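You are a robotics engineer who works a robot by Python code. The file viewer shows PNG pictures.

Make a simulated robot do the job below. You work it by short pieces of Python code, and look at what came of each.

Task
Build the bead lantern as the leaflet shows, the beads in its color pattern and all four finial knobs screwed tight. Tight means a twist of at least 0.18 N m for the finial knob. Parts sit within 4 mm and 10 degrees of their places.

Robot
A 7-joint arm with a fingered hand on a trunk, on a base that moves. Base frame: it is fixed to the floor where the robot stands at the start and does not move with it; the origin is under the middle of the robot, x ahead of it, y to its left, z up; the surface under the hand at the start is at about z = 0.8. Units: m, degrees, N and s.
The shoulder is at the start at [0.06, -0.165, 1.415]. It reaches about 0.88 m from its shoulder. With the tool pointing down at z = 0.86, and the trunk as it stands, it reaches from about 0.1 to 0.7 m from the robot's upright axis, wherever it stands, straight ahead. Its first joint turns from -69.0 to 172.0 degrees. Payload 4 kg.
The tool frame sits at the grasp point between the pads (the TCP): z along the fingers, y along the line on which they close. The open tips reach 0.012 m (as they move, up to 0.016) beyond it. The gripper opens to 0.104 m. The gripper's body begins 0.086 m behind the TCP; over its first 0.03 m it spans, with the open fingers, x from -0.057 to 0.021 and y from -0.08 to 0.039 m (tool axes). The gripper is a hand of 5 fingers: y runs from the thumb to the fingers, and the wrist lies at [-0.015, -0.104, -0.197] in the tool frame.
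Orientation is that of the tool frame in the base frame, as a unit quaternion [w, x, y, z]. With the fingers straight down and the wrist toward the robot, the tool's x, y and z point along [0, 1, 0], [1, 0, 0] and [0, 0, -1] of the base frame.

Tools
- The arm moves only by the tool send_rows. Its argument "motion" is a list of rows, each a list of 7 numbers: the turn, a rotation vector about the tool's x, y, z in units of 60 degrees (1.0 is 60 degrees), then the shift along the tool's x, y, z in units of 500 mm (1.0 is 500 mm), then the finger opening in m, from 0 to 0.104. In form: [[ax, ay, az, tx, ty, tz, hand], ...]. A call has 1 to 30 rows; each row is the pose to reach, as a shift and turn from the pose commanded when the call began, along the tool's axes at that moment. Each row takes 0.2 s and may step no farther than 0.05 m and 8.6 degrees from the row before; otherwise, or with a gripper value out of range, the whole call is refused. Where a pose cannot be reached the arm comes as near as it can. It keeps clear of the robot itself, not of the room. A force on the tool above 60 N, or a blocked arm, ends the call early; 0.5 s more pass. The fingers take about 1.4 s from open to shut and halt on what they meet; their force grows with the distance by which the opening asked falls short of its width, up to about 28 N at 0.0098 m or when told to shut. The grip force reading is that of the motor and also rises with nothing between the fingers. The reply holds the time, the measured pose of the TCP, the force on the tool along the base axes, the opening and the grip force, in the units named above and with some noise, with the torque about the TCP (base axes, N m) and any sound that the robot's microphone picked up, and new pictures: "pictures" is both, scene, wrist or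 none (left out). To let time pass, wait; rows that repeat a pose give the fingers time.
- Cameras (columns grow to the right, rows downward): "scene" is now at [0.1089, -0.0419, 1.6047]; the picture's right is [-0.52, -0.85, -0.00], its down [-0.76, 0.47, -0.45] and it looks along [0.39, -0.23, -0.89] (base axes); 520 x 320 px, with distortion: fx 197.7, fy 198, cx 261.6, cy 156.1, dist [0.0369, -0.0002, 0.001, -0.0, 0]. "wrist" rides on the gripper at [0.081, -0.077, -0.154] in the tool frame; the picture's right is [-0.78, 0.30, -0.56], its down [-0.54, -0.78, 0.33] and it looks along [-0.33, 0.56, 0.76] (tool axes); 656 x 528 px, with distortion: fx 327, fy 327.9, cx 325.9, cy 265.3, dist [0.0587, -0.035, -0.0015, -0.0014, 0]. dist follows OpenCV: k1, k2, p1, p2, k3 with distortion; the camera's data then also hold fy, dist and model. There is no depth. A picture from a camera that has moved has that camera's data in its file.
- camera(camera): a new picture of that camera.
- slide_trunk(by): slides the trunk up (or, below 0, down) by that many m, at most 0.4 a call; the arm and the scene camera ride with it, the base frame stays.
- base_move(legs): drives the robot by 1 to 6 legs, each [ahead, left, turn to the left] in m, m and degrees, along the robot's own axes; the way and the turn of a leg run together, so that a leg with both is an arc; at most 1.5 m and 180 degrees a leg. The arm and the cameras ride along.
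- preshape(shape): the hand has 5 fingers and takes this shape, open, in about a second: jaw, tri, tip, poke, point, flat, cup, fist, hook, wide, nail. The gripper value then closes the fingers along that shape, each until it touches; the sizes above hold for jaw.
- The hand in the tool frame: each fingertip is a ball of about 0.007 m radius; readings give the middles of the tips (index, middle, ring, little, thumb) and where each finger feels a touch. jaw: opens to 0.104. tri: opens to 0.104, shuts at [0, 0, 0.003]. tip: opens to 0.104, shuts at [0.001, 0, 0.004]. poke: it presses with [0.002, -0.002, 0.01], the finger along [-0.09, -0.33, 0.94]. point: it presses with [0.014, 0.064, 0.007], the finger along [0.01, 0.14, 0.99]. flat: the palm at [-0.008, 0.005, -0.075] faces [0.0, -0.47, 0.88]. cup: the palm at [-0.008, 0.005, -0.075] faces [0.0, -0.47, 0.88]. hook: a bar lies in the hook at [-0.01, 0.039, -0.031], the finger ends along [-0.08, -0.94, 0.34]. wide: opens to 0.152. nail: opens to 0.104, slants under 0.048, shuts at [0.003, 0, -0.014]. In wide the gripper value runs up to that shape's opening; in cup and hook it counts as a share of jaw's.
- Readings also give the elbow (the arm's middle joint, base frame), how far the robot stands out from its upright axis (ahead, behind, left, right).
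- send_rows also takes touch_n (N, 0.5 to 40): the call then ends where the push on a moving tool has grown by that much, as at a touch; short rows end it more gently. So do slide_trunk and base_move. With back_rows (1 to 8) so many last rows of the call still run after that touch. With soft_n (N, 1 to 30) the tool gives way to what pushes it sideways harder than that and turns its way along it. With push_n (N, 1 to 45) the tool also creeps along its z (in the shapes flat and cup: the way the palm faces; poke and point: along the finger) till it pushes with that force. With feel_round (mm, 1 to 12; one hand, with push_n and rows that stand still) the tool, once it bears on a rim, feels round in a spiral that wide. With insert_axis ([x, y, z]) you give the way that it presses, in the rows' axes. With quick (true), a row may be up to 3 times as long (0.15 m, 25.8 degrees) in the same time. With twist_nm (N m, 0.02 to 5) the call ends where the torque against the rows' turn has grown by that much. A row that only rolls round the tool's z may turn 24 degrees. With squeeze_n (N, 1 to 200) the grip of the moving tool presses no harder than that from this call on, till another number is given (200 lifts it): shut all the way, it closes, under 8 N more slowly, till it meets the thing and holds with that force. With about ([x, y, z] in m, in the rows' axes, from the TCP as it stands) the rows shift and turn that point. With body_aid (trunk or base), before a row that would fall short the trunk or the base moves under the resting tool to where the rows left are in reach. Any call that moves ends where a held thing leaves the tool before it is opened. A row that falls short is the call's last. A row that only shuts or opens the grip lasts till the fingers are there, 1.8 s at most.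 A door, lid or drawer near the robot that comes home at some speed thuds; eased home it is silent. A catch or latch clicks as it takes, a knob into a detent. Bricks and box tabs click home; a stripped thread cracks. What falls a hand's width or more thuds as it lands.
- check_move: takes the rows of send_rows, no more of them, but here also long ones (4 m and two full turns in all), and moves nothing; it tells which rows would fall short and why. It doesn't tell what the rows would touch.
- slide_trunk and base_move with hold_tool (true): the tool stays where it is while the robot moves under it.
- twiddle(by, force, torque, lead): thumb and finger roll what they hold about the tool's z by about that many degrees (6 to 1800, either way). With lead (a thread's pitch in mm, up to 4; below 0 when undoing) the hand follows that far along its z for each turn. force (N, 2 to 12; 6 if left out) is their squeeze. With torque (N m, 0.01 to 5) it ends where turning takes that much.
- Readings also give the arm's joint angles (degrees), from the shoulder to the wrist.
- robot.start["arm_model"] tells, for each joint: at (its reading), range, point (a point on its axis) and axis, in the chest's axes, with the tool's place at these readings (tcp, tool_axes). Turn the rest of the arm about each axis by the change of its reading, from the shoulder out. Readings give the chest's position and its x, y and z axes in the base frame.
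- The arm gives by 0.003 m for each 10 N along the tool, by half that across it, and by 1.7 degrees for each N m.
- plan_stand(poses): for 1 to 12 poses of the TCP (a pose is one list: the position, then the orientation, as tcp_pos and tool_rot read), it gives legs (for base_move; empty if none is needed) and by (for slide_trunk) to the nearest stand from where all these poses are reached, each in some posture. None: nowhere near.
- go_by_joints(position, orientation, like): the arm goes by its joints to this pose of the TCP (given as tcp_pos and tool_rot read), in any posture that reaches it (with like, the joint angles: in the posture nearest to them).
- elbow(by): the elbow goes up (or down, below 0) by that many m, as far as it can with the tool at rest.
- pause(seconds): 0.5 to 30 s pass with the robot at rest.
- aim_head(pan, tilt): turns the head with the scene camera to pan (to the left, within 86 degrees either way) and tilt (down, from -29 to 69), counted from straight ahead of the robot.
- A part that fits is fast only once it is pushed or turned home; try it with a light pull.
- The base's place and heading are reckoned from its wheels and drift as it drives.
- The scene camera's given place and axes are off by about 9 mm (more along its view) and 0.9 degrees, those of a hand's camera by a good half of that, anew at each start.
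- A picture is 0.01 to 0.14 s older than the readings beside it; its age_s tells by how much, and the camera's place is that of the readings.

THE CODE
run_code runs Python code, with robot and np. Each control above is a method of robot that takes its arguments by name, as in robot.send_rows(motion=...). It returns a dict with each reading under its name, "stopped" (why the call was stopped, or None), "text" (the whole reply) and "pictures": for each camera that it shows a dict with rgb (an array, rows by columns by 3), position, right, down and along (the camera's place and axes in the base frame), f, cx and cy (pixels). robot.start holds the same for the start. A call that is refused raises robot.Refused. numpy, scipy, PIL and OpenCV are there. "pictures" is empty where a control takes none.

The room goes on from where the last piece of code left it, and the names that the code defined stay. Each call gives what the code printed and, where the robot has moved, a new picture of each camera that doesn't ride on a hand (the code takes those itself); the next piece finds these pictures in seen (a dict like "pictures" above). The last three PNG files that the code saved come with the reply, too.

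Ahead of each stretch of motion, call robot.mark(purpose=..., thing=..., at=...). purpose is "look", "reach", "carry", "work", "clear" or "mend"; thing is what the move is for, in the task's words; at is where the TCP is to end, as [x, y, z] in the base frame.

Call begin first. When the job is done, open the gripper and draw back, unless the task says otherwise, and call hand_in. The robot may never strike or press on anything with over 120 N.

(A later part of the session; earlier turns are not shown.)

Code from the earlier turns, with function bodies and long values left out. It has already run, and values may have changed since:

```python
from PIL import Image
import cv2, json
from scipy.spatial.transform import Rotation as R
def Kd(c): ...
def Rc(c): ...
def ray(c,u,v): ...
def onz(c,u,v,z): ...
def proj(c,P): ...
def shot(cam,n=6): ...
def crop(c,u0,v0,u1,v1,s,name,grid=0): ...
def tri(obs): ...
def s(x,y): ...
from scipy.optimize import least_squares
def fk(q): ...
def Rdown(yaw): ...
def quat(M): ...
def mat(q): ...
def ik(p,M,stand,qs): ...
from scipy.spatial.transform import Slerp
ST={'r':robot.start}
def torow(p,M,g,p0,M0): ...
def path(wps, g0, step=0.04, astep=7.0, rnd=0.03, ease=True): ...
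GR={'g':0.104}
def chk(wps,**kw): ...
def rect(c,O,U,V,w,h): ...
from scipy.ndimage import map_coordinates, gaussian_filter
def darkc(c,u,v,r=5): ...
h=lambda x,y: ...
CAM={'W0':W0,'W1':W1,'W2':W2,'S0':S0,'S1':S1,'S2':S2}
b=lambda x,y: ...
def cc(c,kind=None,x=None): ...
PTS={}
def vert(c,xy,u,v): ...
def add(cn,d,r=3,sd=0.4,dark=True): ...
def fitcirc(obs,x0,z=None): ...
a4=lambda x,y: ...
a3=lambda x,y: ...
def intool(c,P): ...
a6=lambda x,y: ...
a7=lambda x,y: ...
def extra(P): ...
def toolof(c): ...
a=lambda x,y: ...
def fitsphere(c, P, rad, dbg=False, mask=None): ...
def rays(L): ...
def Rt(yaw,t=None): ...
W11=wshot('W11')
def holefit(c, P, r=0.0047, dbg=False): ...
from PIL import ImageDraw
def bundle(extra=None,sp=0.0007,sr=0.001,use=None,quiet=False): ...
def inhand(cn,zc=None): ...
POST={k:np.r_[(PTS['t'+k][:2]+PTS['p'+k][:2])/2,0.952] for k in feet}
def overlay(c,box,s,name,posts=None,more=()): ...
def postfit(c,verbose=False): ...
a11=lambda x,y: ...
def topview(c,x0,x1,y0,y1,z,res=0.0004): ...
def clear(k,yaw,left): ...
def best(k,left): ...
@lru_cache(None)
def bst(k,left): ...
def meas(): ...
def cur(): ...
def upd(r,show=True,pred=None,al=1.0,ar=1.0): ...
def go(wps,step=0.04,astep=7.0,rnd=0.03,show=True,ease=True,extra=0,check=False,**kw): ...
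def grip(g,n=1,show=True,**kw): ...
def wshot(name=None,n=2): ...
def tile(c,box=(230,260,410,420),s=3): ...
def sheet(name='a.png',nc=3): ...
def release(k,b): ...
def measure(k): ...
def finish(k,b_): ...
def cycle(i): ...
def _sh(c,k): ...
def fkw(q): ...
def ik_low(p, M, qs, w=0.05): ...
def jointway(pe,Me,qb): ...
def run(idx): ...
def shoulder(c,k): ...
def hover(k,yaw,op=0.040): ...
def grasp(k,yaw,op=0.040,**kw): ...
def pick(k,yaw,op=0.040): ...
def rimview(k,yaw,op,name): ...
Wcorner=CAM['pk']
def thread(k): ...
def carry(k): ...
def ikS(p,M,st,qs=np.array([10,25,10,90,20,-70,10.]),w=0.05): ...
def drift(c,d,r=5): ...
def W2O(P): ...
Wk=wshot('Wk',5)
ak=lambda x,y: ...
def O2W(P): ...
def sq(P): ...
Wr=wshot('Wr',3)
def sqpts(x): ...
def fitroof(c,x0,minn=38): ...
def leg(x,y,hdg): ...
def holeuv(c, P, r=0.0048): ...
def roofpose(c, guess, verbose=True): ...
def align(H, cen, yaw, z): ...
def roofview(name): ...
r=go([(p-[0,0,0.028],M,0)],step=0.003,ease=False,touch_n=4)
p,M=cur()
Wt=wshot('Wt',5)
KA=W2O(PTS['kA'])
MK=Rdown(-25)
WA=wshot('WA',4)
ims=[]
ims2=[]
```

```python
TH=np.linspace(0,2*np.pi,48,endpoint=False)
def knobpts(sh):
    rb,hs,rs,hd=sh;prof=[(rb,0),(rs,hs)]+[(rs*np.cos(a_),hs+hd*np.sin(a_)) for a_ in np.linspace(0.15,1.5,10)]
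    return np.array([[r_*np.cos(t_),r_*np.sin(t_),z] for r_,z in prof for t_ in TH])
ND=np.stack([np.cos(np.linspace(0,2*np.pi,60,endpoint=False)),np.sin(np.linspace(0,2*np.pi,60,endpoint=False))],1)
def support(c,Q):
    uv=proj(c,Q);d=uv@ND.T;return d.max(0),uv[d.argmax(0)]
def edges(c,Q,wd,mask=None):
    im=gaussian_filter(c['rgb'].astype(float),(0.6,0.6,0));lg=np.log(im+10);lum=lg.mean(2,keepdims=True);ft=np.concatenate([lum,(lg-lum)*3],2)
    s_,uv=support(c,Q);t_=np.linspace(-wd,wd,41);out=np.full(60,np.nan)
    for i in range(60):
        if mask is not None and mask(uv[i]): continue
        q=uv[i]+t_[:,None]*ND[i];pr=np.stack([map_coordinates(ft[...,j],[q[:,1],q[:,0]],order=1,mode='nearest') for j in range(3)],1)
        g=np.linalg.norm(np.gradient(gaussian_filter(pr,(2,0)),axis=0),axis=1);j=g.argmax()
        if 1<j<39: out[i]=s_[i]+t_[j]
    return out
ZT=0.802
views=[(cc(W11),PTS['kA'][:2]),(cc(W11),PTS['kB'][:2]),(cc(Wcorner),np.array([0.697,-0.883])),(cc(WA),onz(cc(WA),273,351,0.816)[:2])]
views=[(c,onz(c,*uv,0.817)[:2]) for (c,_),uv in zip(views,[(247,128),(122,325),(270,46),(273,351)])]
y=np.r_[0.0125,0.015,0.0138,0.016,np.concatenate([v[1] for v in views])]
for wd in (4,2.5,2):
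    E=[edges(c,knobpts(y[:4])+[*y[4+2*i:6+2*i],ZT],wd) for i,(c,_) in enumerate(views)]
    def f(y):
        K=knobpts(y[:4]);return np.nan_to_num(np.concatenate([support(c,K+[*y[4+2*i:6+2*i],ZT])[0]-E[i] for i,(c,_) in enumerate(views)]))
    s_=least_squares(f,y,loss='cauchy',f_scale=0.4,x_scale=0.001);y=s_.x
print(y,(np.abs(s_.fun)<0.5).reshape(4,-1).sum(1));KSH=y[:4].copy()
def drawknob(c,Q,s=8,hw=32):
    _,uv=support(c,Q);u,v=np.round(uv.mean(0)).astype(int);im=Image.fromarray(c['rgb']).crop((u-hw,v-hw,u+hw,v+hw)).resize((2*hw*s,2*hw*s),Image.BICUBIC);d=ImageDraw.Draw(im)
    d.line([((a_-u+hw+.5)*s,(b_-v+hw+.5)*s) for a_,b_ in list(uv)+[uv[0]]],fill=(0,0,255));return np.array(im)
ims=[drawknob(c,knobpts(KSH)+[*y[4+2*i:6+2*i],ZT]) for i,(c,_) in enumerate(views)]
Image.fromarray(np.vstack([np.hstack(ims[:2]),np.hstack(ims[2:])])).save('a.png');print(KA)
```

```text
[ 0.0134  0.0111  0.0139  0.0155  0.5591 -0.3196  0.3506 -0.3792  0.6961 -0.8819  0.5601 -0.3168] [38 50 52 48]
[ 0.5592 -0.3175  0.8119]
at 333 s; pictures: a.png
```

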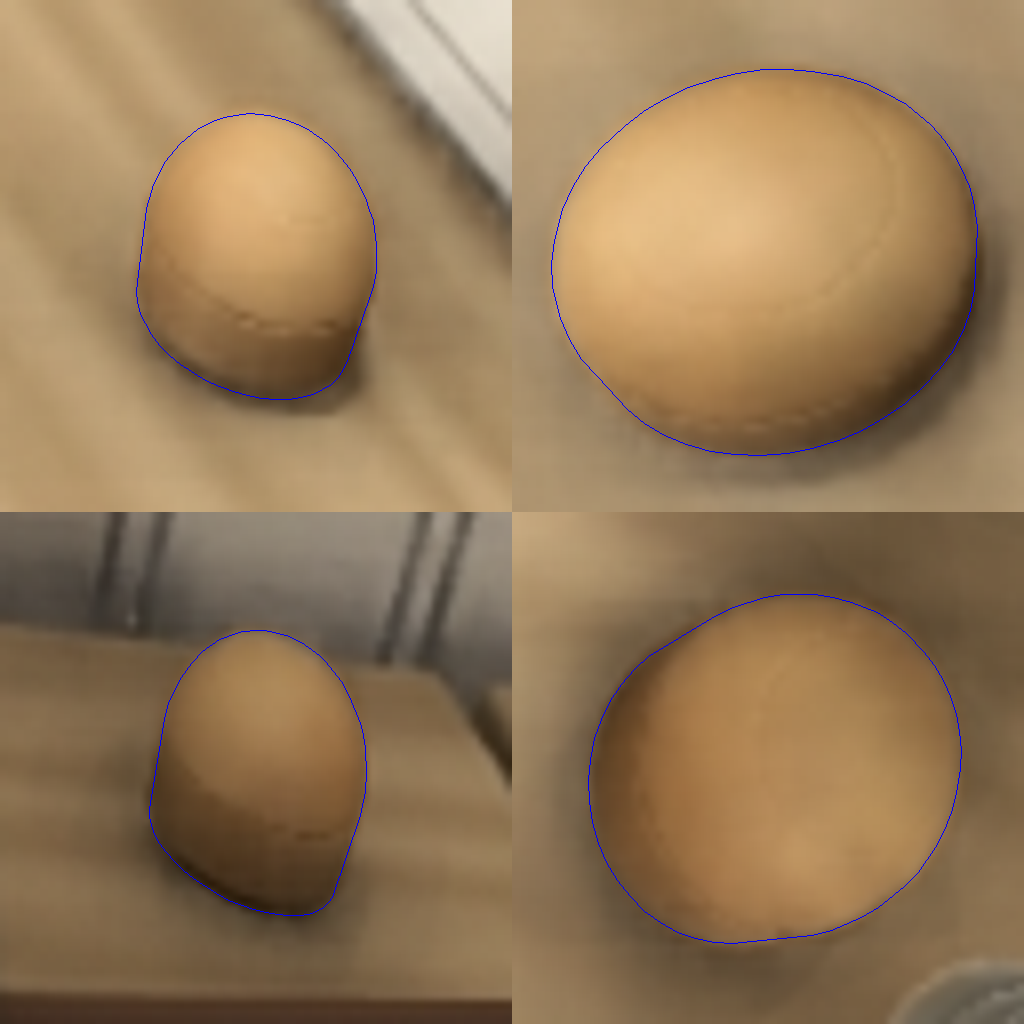

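```python
KP=knobpts(KSH)
def fitknob(c,P,mask=None,freez=False):
    y=np.array(P,float)
    for wd in (5,2.5,2):
        E=edges(c,KP+y,wd,mask)
        if freez: s_=least_squares(lambda x:np.r_[np.nan_to_num(support(c,KP+x)[0]-E),(x[2]-P[2])/0.003],y,loss='cauchy',f_scale=0.4,x_scale=0.001);y=s_.x
        else: s_=least_squares(lambda x:np.nan_to_num(support(c,KP+[*x,y[2]])[0]-E),y[:2],loss='cauchy',f_scale=0.4,x_scale=0.001);y[:2]=s_.x
    return y,int(((np.abs(s_.fun[:60])<0.5)&~np.isnan(E)).sum()),int((~np.isnan(E)).sum())
K,n,m=fitknob(cc(WA),[0.5601,-0.3168,ZT]);print(K,n,m)
PK=np.array([0.0002,-0.0008,0.0])
def knobdown(K,Mk,op=0.04):
    tg=np.r_[K[:2],0]-Mk@PK
    go([(np.r_[tg[:2],0.84],Mk,op),(np.r_[tg[:2],0.821],Mk,op)],step=0.02,rnd=0.005,check=True)
    p,M=cur();rows=path([(np.r_[tg[:2],0.807],Mk,op)],op,step=0.002,ease=False);last=list(rows[-1]);last[5]-=0.0012/0.5
    r=robot.send_rows(motion=[[float(v) for v in row] for row in rows+[last]],touch_n=2,back_rows=1);return upd(r)
r=knobdown(K,MK);print(r['text'])
c=cc(wshot('WA2',3));K2,n,m=fitknob(c,K);print(K2,n,m,intool(c,K2));crop(CAM['WA2'],240,260,400,420,7,'a.png',10)
```

```text
[ 0.5601 -0.3168  0.802 ] 48 60
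t 334.5 p [ 0.5603 -0.3173  0.8218] dp [-1.5 -0.   2.2] dr [0.15 0.03 0.04] F [0.2, 0.4, 0.1] w 0.0405 gf 0.1 stop None q [ 15  30 -17  82   9 -60  42]
t 336.8 p [ 0.5609 -0.3159  0.8126] dp [ 0.6  1.4 -9.2] dr [ 0.13  0.01 -0.04] F [-0.1, 0.0, -0.3] w 0.0408 gf 0.1 stop None q [ 15  30 -17  80   8 -58  42]
clock: 336.8
tcp_pos: [0.5616, -0.3166, 0.8126]
tool_rot: [-0.001, 0.844, 0.537, -0.001]
ft_force: [-0.1, 0.0, -0.3]
moment: [0.01, -0.01, 0.0]
grip_width: 0.0408
gripper_force: 0.1
shape: tip
fingertips: [[0.0003, 0.0276, 0.0044], [-0.0091, -0.004, -0.0469], [-0.0248, -0.0066, -0.0549], [-0.0362, -0.0084, -0.0618], [0.0005, -0.0276, 0.0034]]
joint angles: [15.0, 29.6, -17.2, 79.6, 8.4, -57.8, 42.0]
elbow: [0.1417, -0.3253, 1.0471]
joints allow a turn about the tool's z of: [100.0, -110.0]
a touch in row 7; it went on from row 9
trunk travel left (down, up): [-0.822, 0.088]
robot x, y, heading: [-0.0167, -0.0013, 0.4]
stands out: [0.626, 0.24, 0.24, 0.403]
chest position: [-0.0122, -0.0035, 1.3266]
chest axes: [[1.0, 0.0028, -0.002], [-0.0028, 1.0, 0.0029], [0.002, -0.0029, 1.0]]
head pan, tilt: [-31.6, 63.0]
[ 0.5591 -0.3169  0.802 ] 46 60 [-0.0017 -0.0011  0.0106]
at 337 s; pictures: scene, a.png
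```

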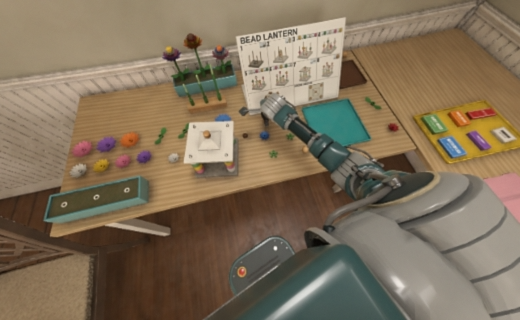

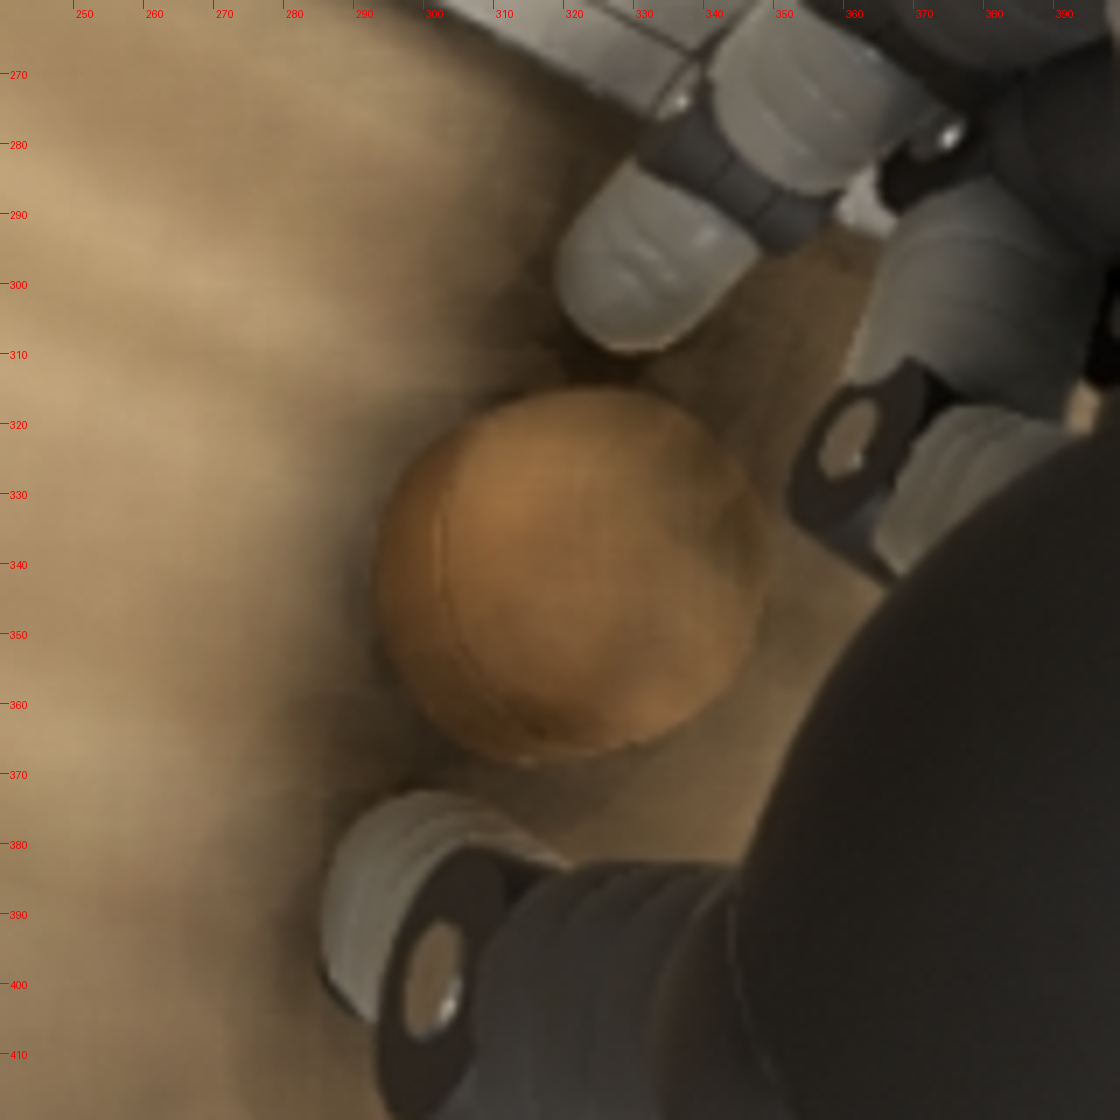

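```python
ZT=0.8007
K2,n,m=fitknob(c,[*K2[:2],ZT]);kt=intool(c,K2);print(kt)
p,M=cur();d=kt-PK;d[2]=0
go([(p+M@d,MK,0.04)],step=0.01)
r=grip(0.0,squeeze_n=8);print(r['fingertips'],r.get('touch'))
def thumbmask(uv): return (uv[1]>355 and uv[0]<332 and uv[0]>292) or (uv[1]<322 and 314<uv[0]<340)
c=cc(wshot('WA3',3));p,M=cur();K3,n,m=fitknob(c,[*(p+M@PK)[:2],ZT],thumbmask);ST['KT']=intool(c,K3);print(K3,n,m,ST['KT'])
Image.fromarray(drawknob(c,KP+K3,8,55)).save('a.png')
```

```text
[-0.0024 -0.0005  0.0119]
t 337.3 p [ 0.5598 -0.3186  0.8131] dp [-0.6 -0.6  1.5] dr [ 0.15  0.07 -0.01] F [0.6, -0.7, 0.4] w 0.0408 gf 0.0 stop None q [ 15  30 -17  80   9 -58  42]
t 338.8 p [ 0.5597 -0.3186  0.8134] dp [-0.4 -0.1  0.8] dr [ 0.11  0.05 -0.01] F [-0.4, -0.1, 0.7] w 0.0217 gf 7.8 stop None q [ 15  30 -17  80   9 -58  42]
[[0.0, 0.0175, 0.0038], [-0.0083, -0.0044, -0.0514], [-0.0253, -0.0067, -0.0605], [-0.0361, -0.0073, -0.0659], [-0.0002, -0.0195, 0.0034]] [[-0.0001, 0.0138, 0.0035], None, None, None, [-0.0003, -0.0144, 0.0028]]
[ 0.5601 -0.3186  0.8007] 27 35 [0.0002 0.0003 0.0127]
at 339 s; pictures: scene, a.png
```

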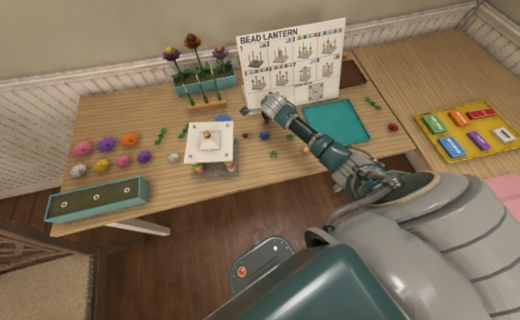

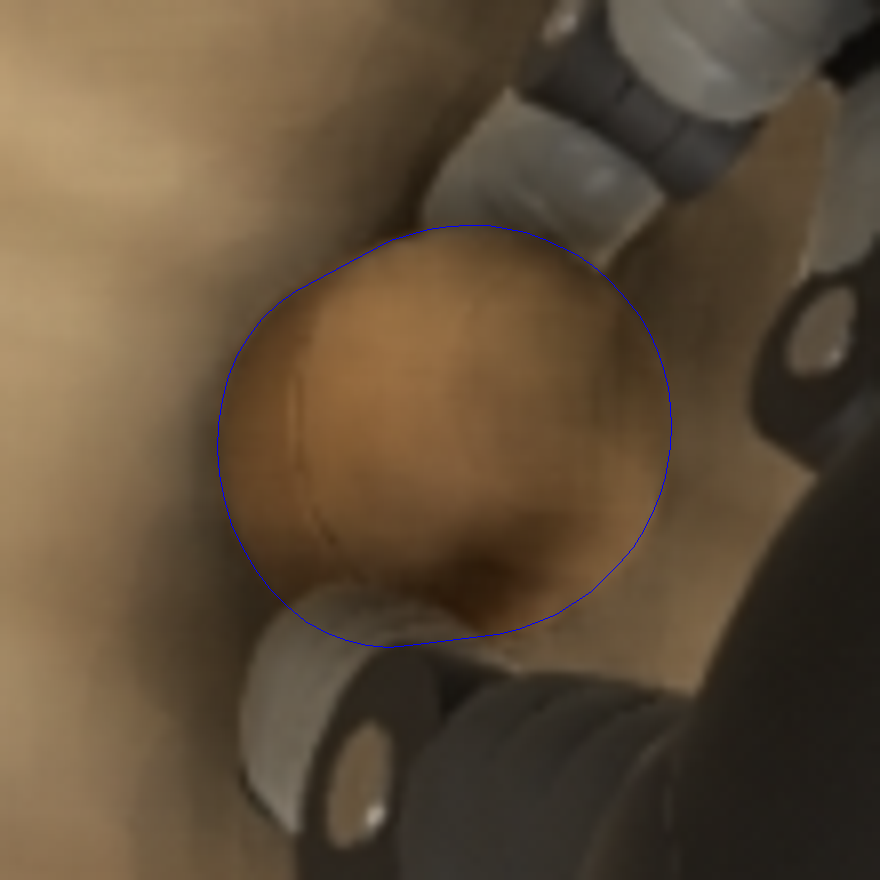

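```python
ZT=0.802
K3,n,m=fitknob(c,[*K3[:2],ZT],thumbmask);ST['KT']=intool(c,K3);print(ST['KT'])
TIP={k:W2O(P) for k,P in POST.items()}
def kcarry(k,Mk,via=None):
    p,M=cur();tg=np.r_[TIP[k][:2],0.978]-Mk@ST['KT']
    robot.mark(purpose='carry',thing='finial knob',at=[float(tg[0]),float(tg[1]),0.962])
    if via is None:
        mid=p+(tg-p)*0.35;mid[2]=1.01;via=[(p+[0,0,0.07],M,0),(mid,Slerp([0,1],R.from_matrix([M,Mk]))(0.5).as_matrix(),0)]
    r=go(via+[(tg+[0,0,0.028],Mk,0),(tg,Mk,0)],rnd=0.03,step=0.042,astep=7.5,check=True)
    assert r['grip_width']>0.015 and not r['stopped']
def kview(k,name):
    c=cc(wshot(name,5));p,M=cur();K,n,m=fitknob(c,p+M@ST['KT'],thumbmask);print('knob',K,n,m,intool(c,K))
    u0,v0=250,295;S=12;im=Image.fromarray(c['rgb']).crop((u0,v0,u0+110,v0+90)).resize((110*S,90*S),Image.BICUBIC);d=ImageDraw.Draw(im)
    th=np.linspace(0,2*np.pi,40);D=np.stack([np.cos(th),np.sin(th),0*th],1);L=lambda uv,col:d.line([((a_-u0+.5)*S,(b_-v0+.5)*S) for a_,b_ in uv],fill=col)
    uv=support(c,KP+K)[1];L(list(uv)+[uv[0]],(0,0,255));L(proj(c,np.r_[K[:2],0.952]+D*0.0023),(255,0,0));L(proj(c,np.r_[K[:2],0.9415]+D*0.0048),(255,0,0))
    im.save('a.png');return c,K
MS=Rdown(10);kcarry('BL',MS);c,K=kview('BL','WA4');crop(CAM['WA4'],0,150,500,528,3,'b.png',50)
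```

```text
[ 0.0008 -0.0004  0.0114]
t 341.7 p [ 0.5815 -0.0381  0.9886] dp [-0.5 -0.6 -1.1] dr [-0.05  0.02 -0.02] F [0.3, -0.2, 0.0] w 0.0216 gf 7.5 stop None q [ 34  17 -35  98  17 -83  27]
knob [ 0.5808 -0.0375  0.9772] 16 35 [ 0.0007 -0.0005  0.0114]
at 342 s; pictures: scene, a.png, b.png
```

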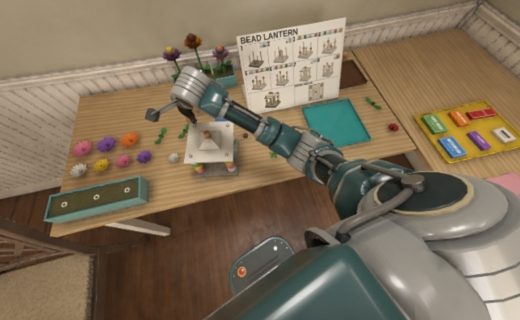

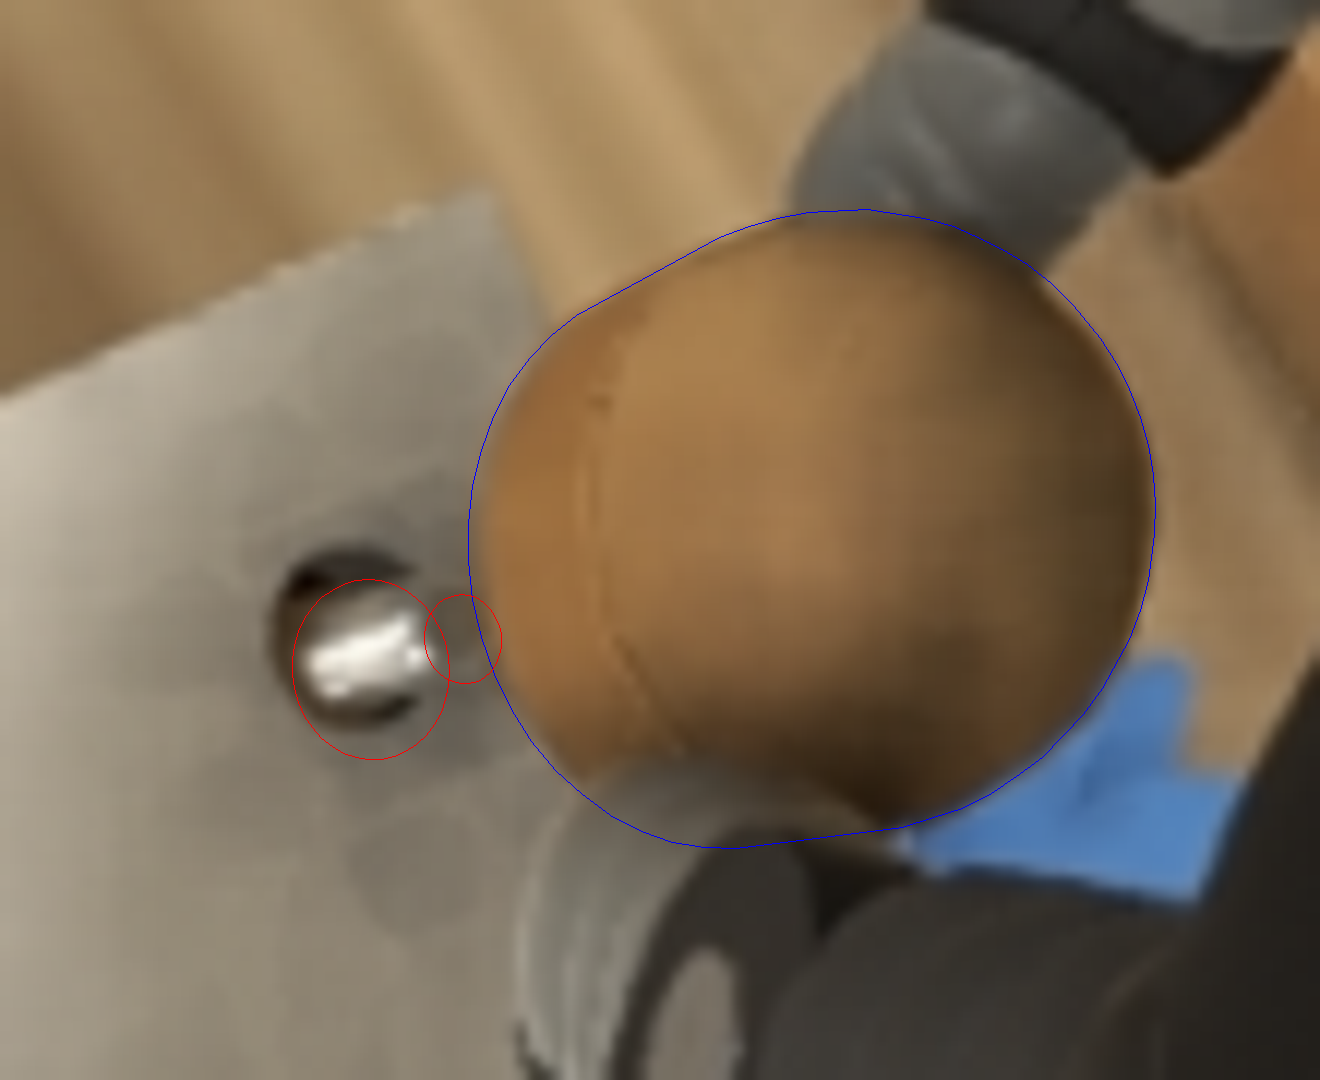

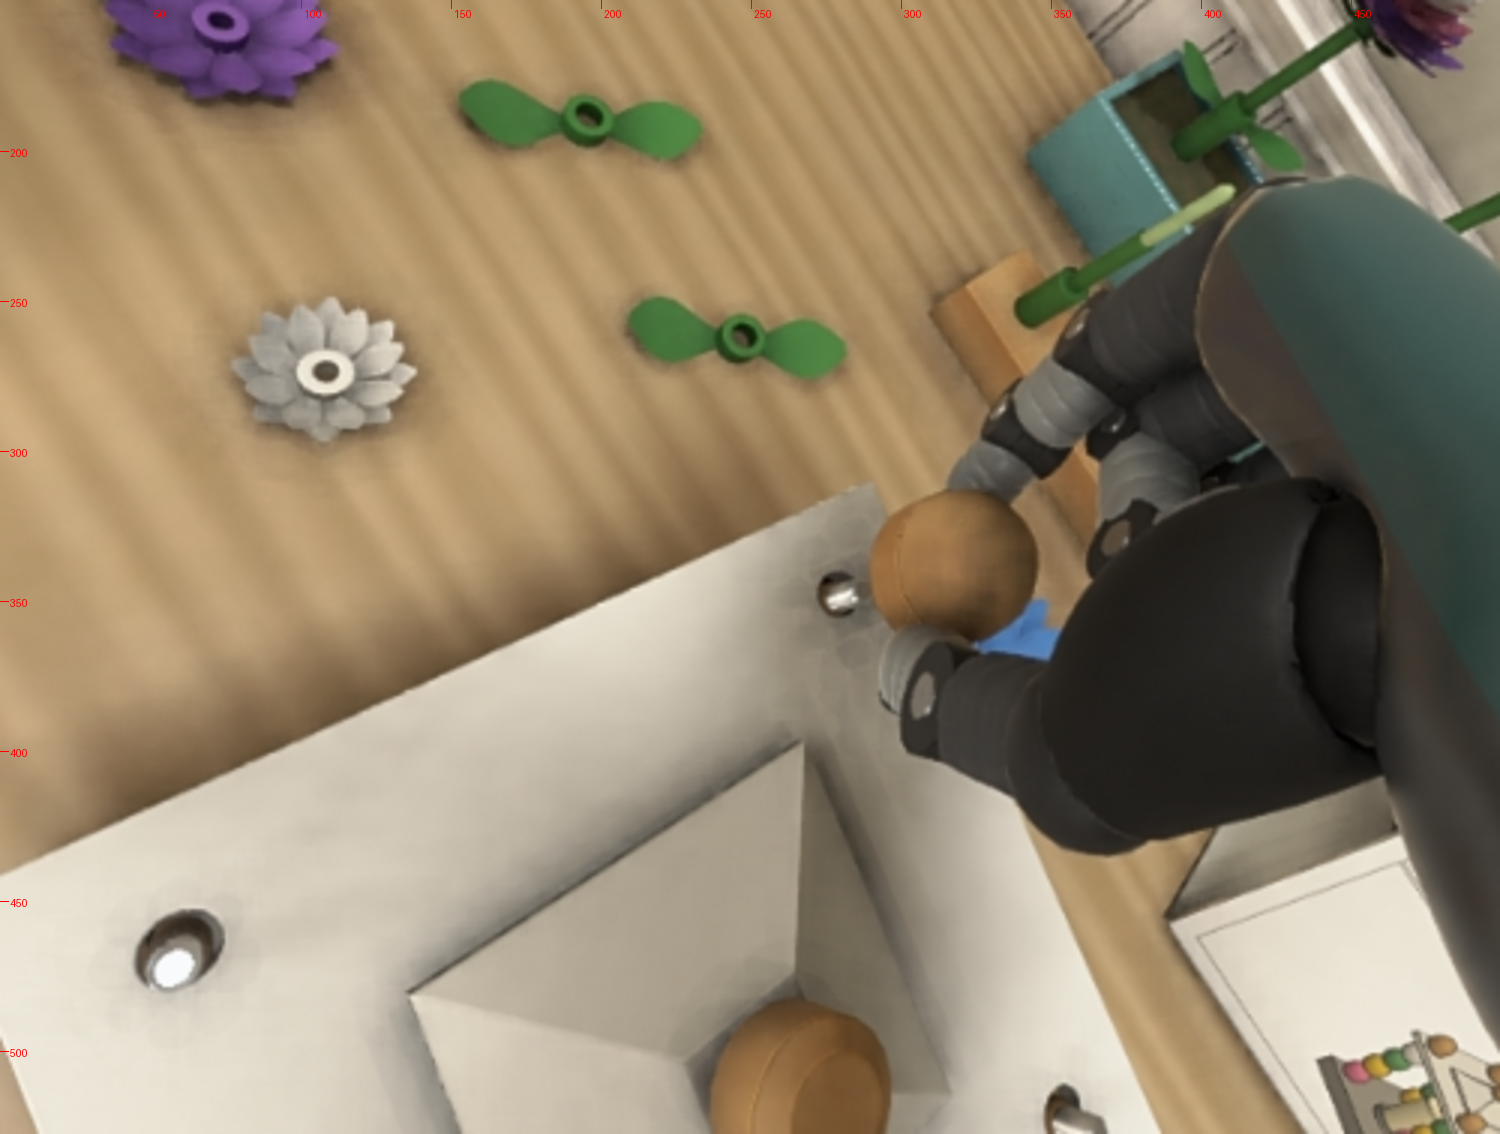

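```python
PF=onz(c,57.5,472.2,0.952);print('FL tip',PF,(PF-TIP['FL'])*1000)
for z in (0.94,0.9415,0.943): P=onz(c,278.4,347.6,z);print('BL hole',P,(P-TIP['BL'])[:2]*1000,'FL hole',(onz(c,59.5,466,z)-TIP['FL'])[:2]*1000)
P=onz(c,354,521.5,0.9415);print('BR hole',(P-TIP['BR'])[:2]*1000)
print('knob-TIP',(K-TIP['BL'])*1000)
```

```text
FL tip [0.4797 0.019  0.952 ] [0.0752 0.3439 0.    ]
BL hole [ 0.582  -0.0358  0.94  ] [0.6534 1.188 ] FL hole [0.9921 0.7915]
BL hole [ 0.5813 -0.0353  0.9415] [0.0183 1.671 ] FL hole [1.1157 0.8608]
BL hole [ 0.5807 -0.0348  0.943 ] [-0.6168  2.1539] FL hole [1.2394 0.93  ]
BR hole [0.3441 2.1622]
knob-TIP [-0.481  -0.5181 25.2037]
at 342 s; pictures: none, as the robot has not moved
```

```python
p,M=cur();t0=p+[0.0006,0.0013,0]
r=go([(t0-[0,0,0.016],MS,0),(np.r_[t0[:2],0.952],MS,0)],step=0.004,rnd=0.002,ease=False,touch_n=3);print(r['text'])
c,K=kview('BL','WA5')
```

```text
t 344.0 p [ 0.583  -0.0356  0.9642] dp [ 0.9  1.2 12.2] dr [-0.09  0.04 -0.08] F [0.0, 0.3, 0.2] w 0.022 gf 8.0 stop stopped in row 9: the force on the tool changed by as much as was aske q [ 33  17 -36  95  16 -79  27]
clock: 344.0
tcp_pos: [0.5841, -0.036, 0.9641]
tool_rot: [0.0, 0.642, 0.766, 0.001]
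ft_force: [0.0, 0.3, 0.2]
moment: [0.02, -0.01, 0.02]
grip_width: 0.022
gripper_force: 8.0
shape: tip
fingertips: [[0.0, 0.0175, 0.0038], [-0.009, -0.0026, -0.0591], [-0.0249, -0.005, -0.0663], [-0.0363, -0.0055, -0.0714], [-0.0008, -0.0193, 0.0035]]
touch: [[0.0001, 0.0141, 0.004], -, -, -, [-0.0009, -0.0132, 0.0036]]
joint angles: [32.8, 16.7, -35.7, 95.4, 15.9, -79.0, 27.3]
elbow: [0.2389, -0.2519, 1.0593]
joints allow a turn about the tool's z of: [100.0, -140.0]
trunk travel left (down, up): [-0.821, 0.089]
robot x, y, heading: [-0.0166, -0.0013, 0.4]
stands out: [0.643, 0.24, 0.24, 0.327]
chest position: [-0.0117, -0.0015, 1.3263]
chest axes: [[1.0, 0.0028, -0.0026], [-0.0028, 1.0, 0.0017], [0.0026, -0.0017, 1.0]]
head pan, tilt: [-31.6, 63.0]
stopped in row 9: the force on the tool changed by as much as was asked; the commanded pose now lies on the row's line, as far along as the tool got
knob [ 0.5826 -0.0355  0.9528] 24 36 [ 0.0001 -0.0004  0.0114]
at 344 s; pictures: scene, a.png
```

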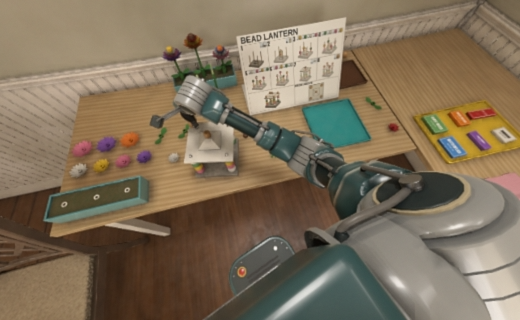

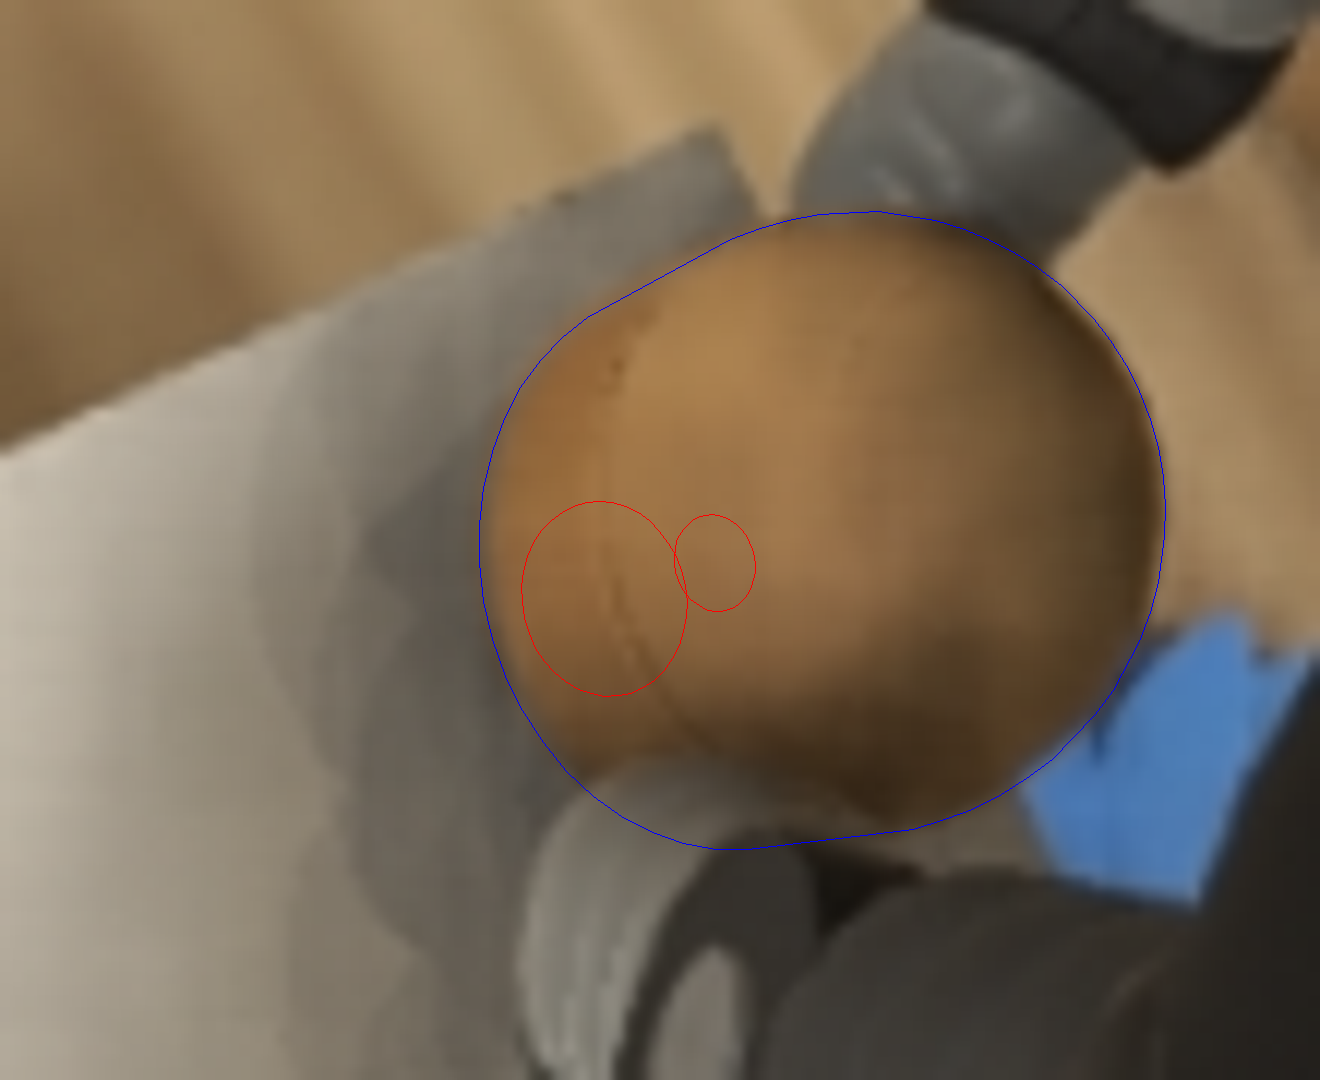

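```python
def track(cA,cB,P,hw=0.008,res=0.0002):
    # shift of a level patch round P from picture cA to picture cB
    A=cv2.cvtColor(topview(cA,P[0]-hw,P[0]+hw,P[1]-hw,P[1]+hw,P[2],res),cv2.COLOR_RGB2GRAY);m=0.005
    B=cv2.cvtColor(topview(cB,P[0]-hw-m,P[0]+hw+m,P[1]-hw-m,P[1]+hw+m,P[2],res),cv2.COLOR_RGB2GRAY)
    S_=cv2.matchTemplate(B,A,cv2.TM_CCOEFF_NORMED);_,mx,_,(j,i)=cv2.minMaxLoc(S_)
    return np.array([-(i-(S_.shape[0]-1)/2)*res,-(j-(S_.shape[1]-1)/2)*res])*1000,round(mx,2)
cA=cc(CAM['WA4'])
for nm,P in (('FL tip',np.r_[PF[:2],0.95]),('corner',onz(cA,290.3,310.3,0.9405)),('pyr',onz(cA,267,397,0.943)),('pyr2',onz(cA,136,480,0.943))): print(nm,track(cA,c,P,0.005),proj(c,P))
print('stud est',TIP['BL'][:2]+[0.0001,0.0008],'knob',K)
crop(CAM['WA5'],0,200,450,528,3,'b.png',50)
```

```text
FL tip (array([-0.2,  0.2]), 0.98) [[ 57.6674 488.1169]]
corner (array([5. , 4.4]), 0.81) [[310.0243 305.5003]]
pyr (array([ 0.4, -0. ]), 0.97) [[288.0756 400.1532]]
pyr2 (array([-0.2,  0.2]), 0.98) [[146.6376 495.6795]]
stud est [ 0.5814 -0.0362] knob [ 0.5826 -0.0355  0.9528]
at 344 s; pictures: b.png
```

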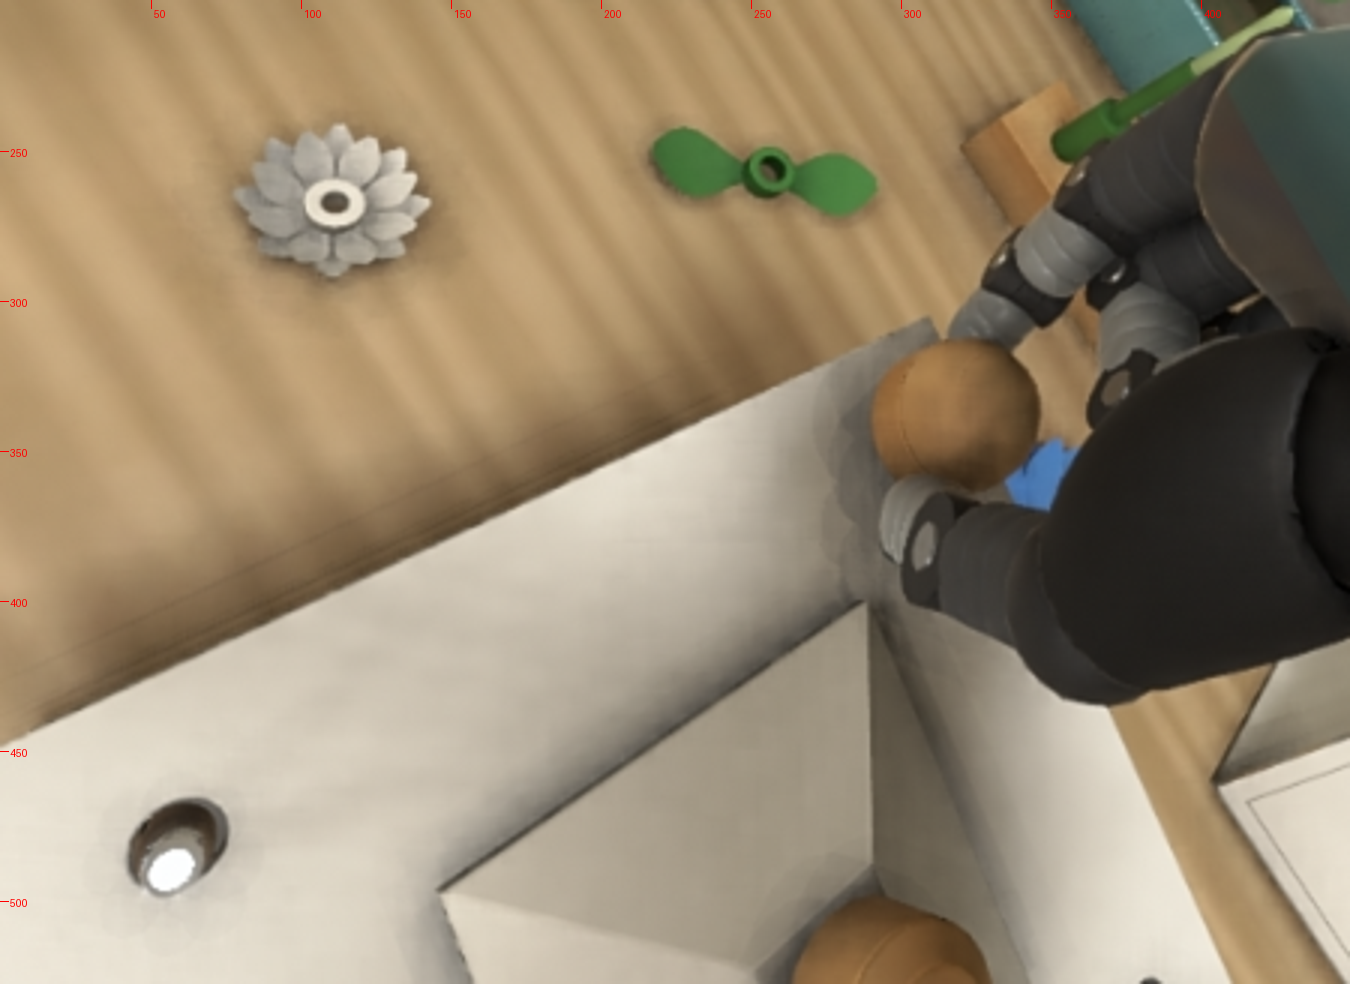

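```python
p,M=cur();robot.mark(purpose='work',thing='finial knob',at=[float(p[0]),float(p[1]),0.954])
r=go([(p+[-0.0012,-0.0005,0],M,0)],step=0.001,ease=False,extra=4,push_n=3);print(r['text'])
c,K=kview('BL','WA6')
for nm,P in (('FL tip',np.r_[PF[:2],0.95]),('pyr',onz(cA,267,397,0.943)),('pyr2',onz(cA,136,480,0.943))): print(nm,track(cA,c,P,0.005))
```

```text
t 345.5 p [ 0.582  -0.0377  0.957 ] dp [ 0.2 -1.6 -7.2] dr [-0.06  0.   -0.05] F [1.4, 0.3, 0.4] w 0.022 gf 7.8 stop None q [ 32  17 -36  95  16 -78  27]
clock: 345.5
tcp_pos: [0.5822, -0.0377, 0.9567]
tool_rot: [0.0, 0.642, 0.766, 0.001]
ft_force: [1.4, 0.3, 0.4]
mean force: [0.37, 0.2, 0.06]
moment: [0.02, -0.01, 0.02]
grip_width: 0.022
gripper_force: 7.8
shape: tip
fingertips: [[0.0, 0.0175, 0.0038], [-0.009, -0.0026, -0.0591], [-0.0249, -0.005, -0.0663], [-0.0363, -0.0055, -0.0714], [-0.0008, -0.0193, 0.0035]]
touch: [[0.0, 0.0141, 0.0042], -, -, -, [-0.0014, -0.0138, 0.0029]]
joint angles: [32.1, 16.9, -35.7, 95.2, 15.7, -78.0, 27.3]
elbow: [0.2343, -0.2511, 1.0546]
joints allow a turn about the tool's z of: [110.0, -140.0]
trunk travel left (down, up): [-0.821, 0.089]
robot x, y, heading: [-0.0166, -0.0013, 0.4]
stands out: [0.642, 0.24, 0.24, 0.329]
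chest position: [-0.0116, -0.0013, 1.3264]
chest axes: [[1.0, 0.0028, -0.0027], [-0.0028, 1.0, 0.0016], [0.0027, -0.0016, 1.0]]
head pan, tilt: [-31.6, 63.0]
knob [ 0.5818 -0.0375  0.9456] 28 36 [ 0.0003 -0.0001  0.0114]
FL tip (array([ 0.4, -0.4]), 0.98)
pyr (array([ 0.4, -0.4]), 0.82)
pyr2 (array([ 0.4, -0.4]), 0.98)
at 346 s; pictures: scene, a.png
```

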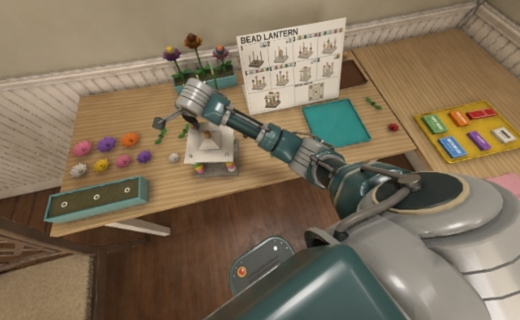

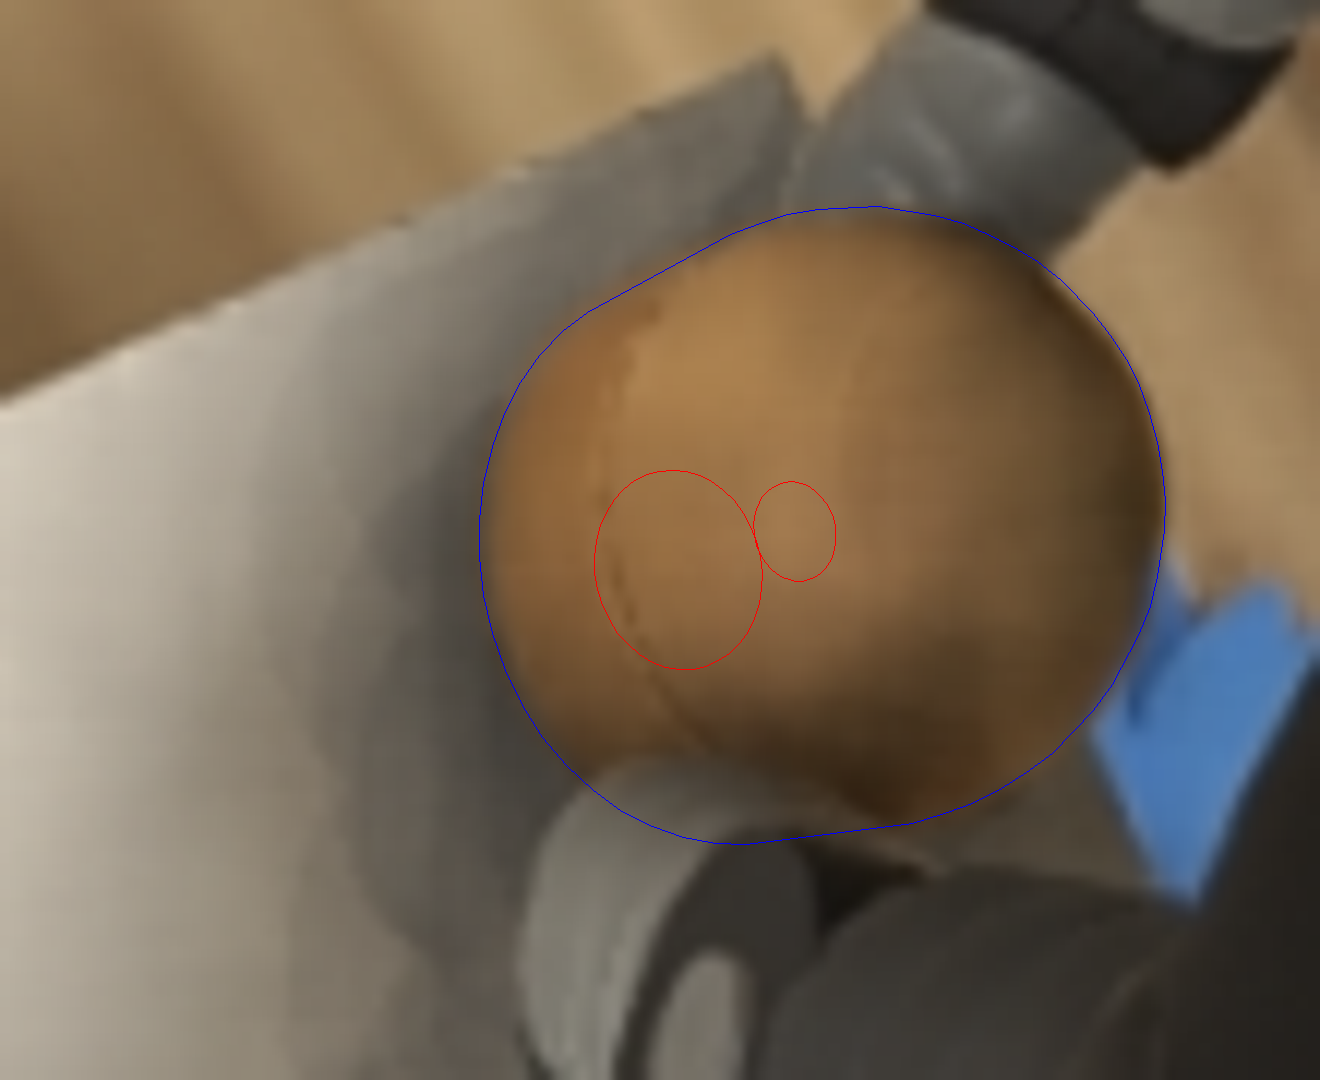

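```python
p,M=cur()
r=go([(p-[0,0,0.007],M,0)],step=0.001,ease=False,touch_n=2.5);print(r['text'])
c,K=kview('BL','WA7')
for nm,P in (('FL tip',np.r_[PF[:2],0.95]),('pyr',onz(cA,267,397,0.943)),('pyr2',onz(cA,136,480,0.943))): print(nm,track(cA,c,P,0.005))
```

```text
t 346.6 p [ 0.5817 -0.0376  0.9561] dp [-0.3  0.1  6.1] dr [-0.09 -0.06 -0.03] F [2.0, 1.1, -1.0] w 0.0217 gf 8.1 stop stopped in row 3: the force on the tool changed by as much as was aske q [ 32  17 -36  95  16 -78  27]
clock: 346.6
tcp_pos: [0.5819, -0.0379, 0.9563]
tool_rot: [0.001, 0.642, 0.766, 0.001]
ft_force: [2.0, 1.1, -1.0]
moment: [-0.03, -0.07, 0.03]
grip_width: 0.0217
gripper_force: 8.1
shape: tip
fingertips: [[0.0, 0.0175, 0.0038], [-0.009, -0.0026, -0.0591], [-0.0255, -0.0039, -0.0656], [-0.0363, -0.0055, -0.0714], [0.0006, -0.0186, 0.003]]
touch: [[-0.0004, 0.0138, 0.004], -, -, -, [-0.0006, -0.0131, 0.0027]]
joint angles: [31.9, 16.9, -35.7, 95.2, 15.6, -77.8, 27.3]
elbow: [0.2343, -0.2511, 1.0546]
joints allow a turn about the tool's z of: [110.0, -140.0]
trunk travel left (down, up): [-0.821, 0.089]
robot x, y, heading: [-0.0167, -0.0013, 0.4]
stands out: [0.642, 0.24, 0.24, 0.329]
chest position: [-0.0108, -0.0006, 1.3268]
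chest axes: [[1.0, 0.0028, -0.0028], [-0.0028, 1.0, 0.0016], [0.0028, -0.0015, 1.0]]
head pan, tilt: [-31.6, 63.0]
stopped in row 3: the force on the tool changed by as much as was asked; the commanded pose now lies on the row's line, as far along as the tool got
knob [ 0.5814 -0.0367  0.9448] 20 35 [ 0.0009 -0.0001  0.0114]
FL tip (array([-0. , -0.2]), 0.98)
pyr (array([ 0.2, -0.2]), 0.76)
pyr2 (array([-0. , -0.2]), 0.99)
at 347 s; pictures: scene, a.png
```

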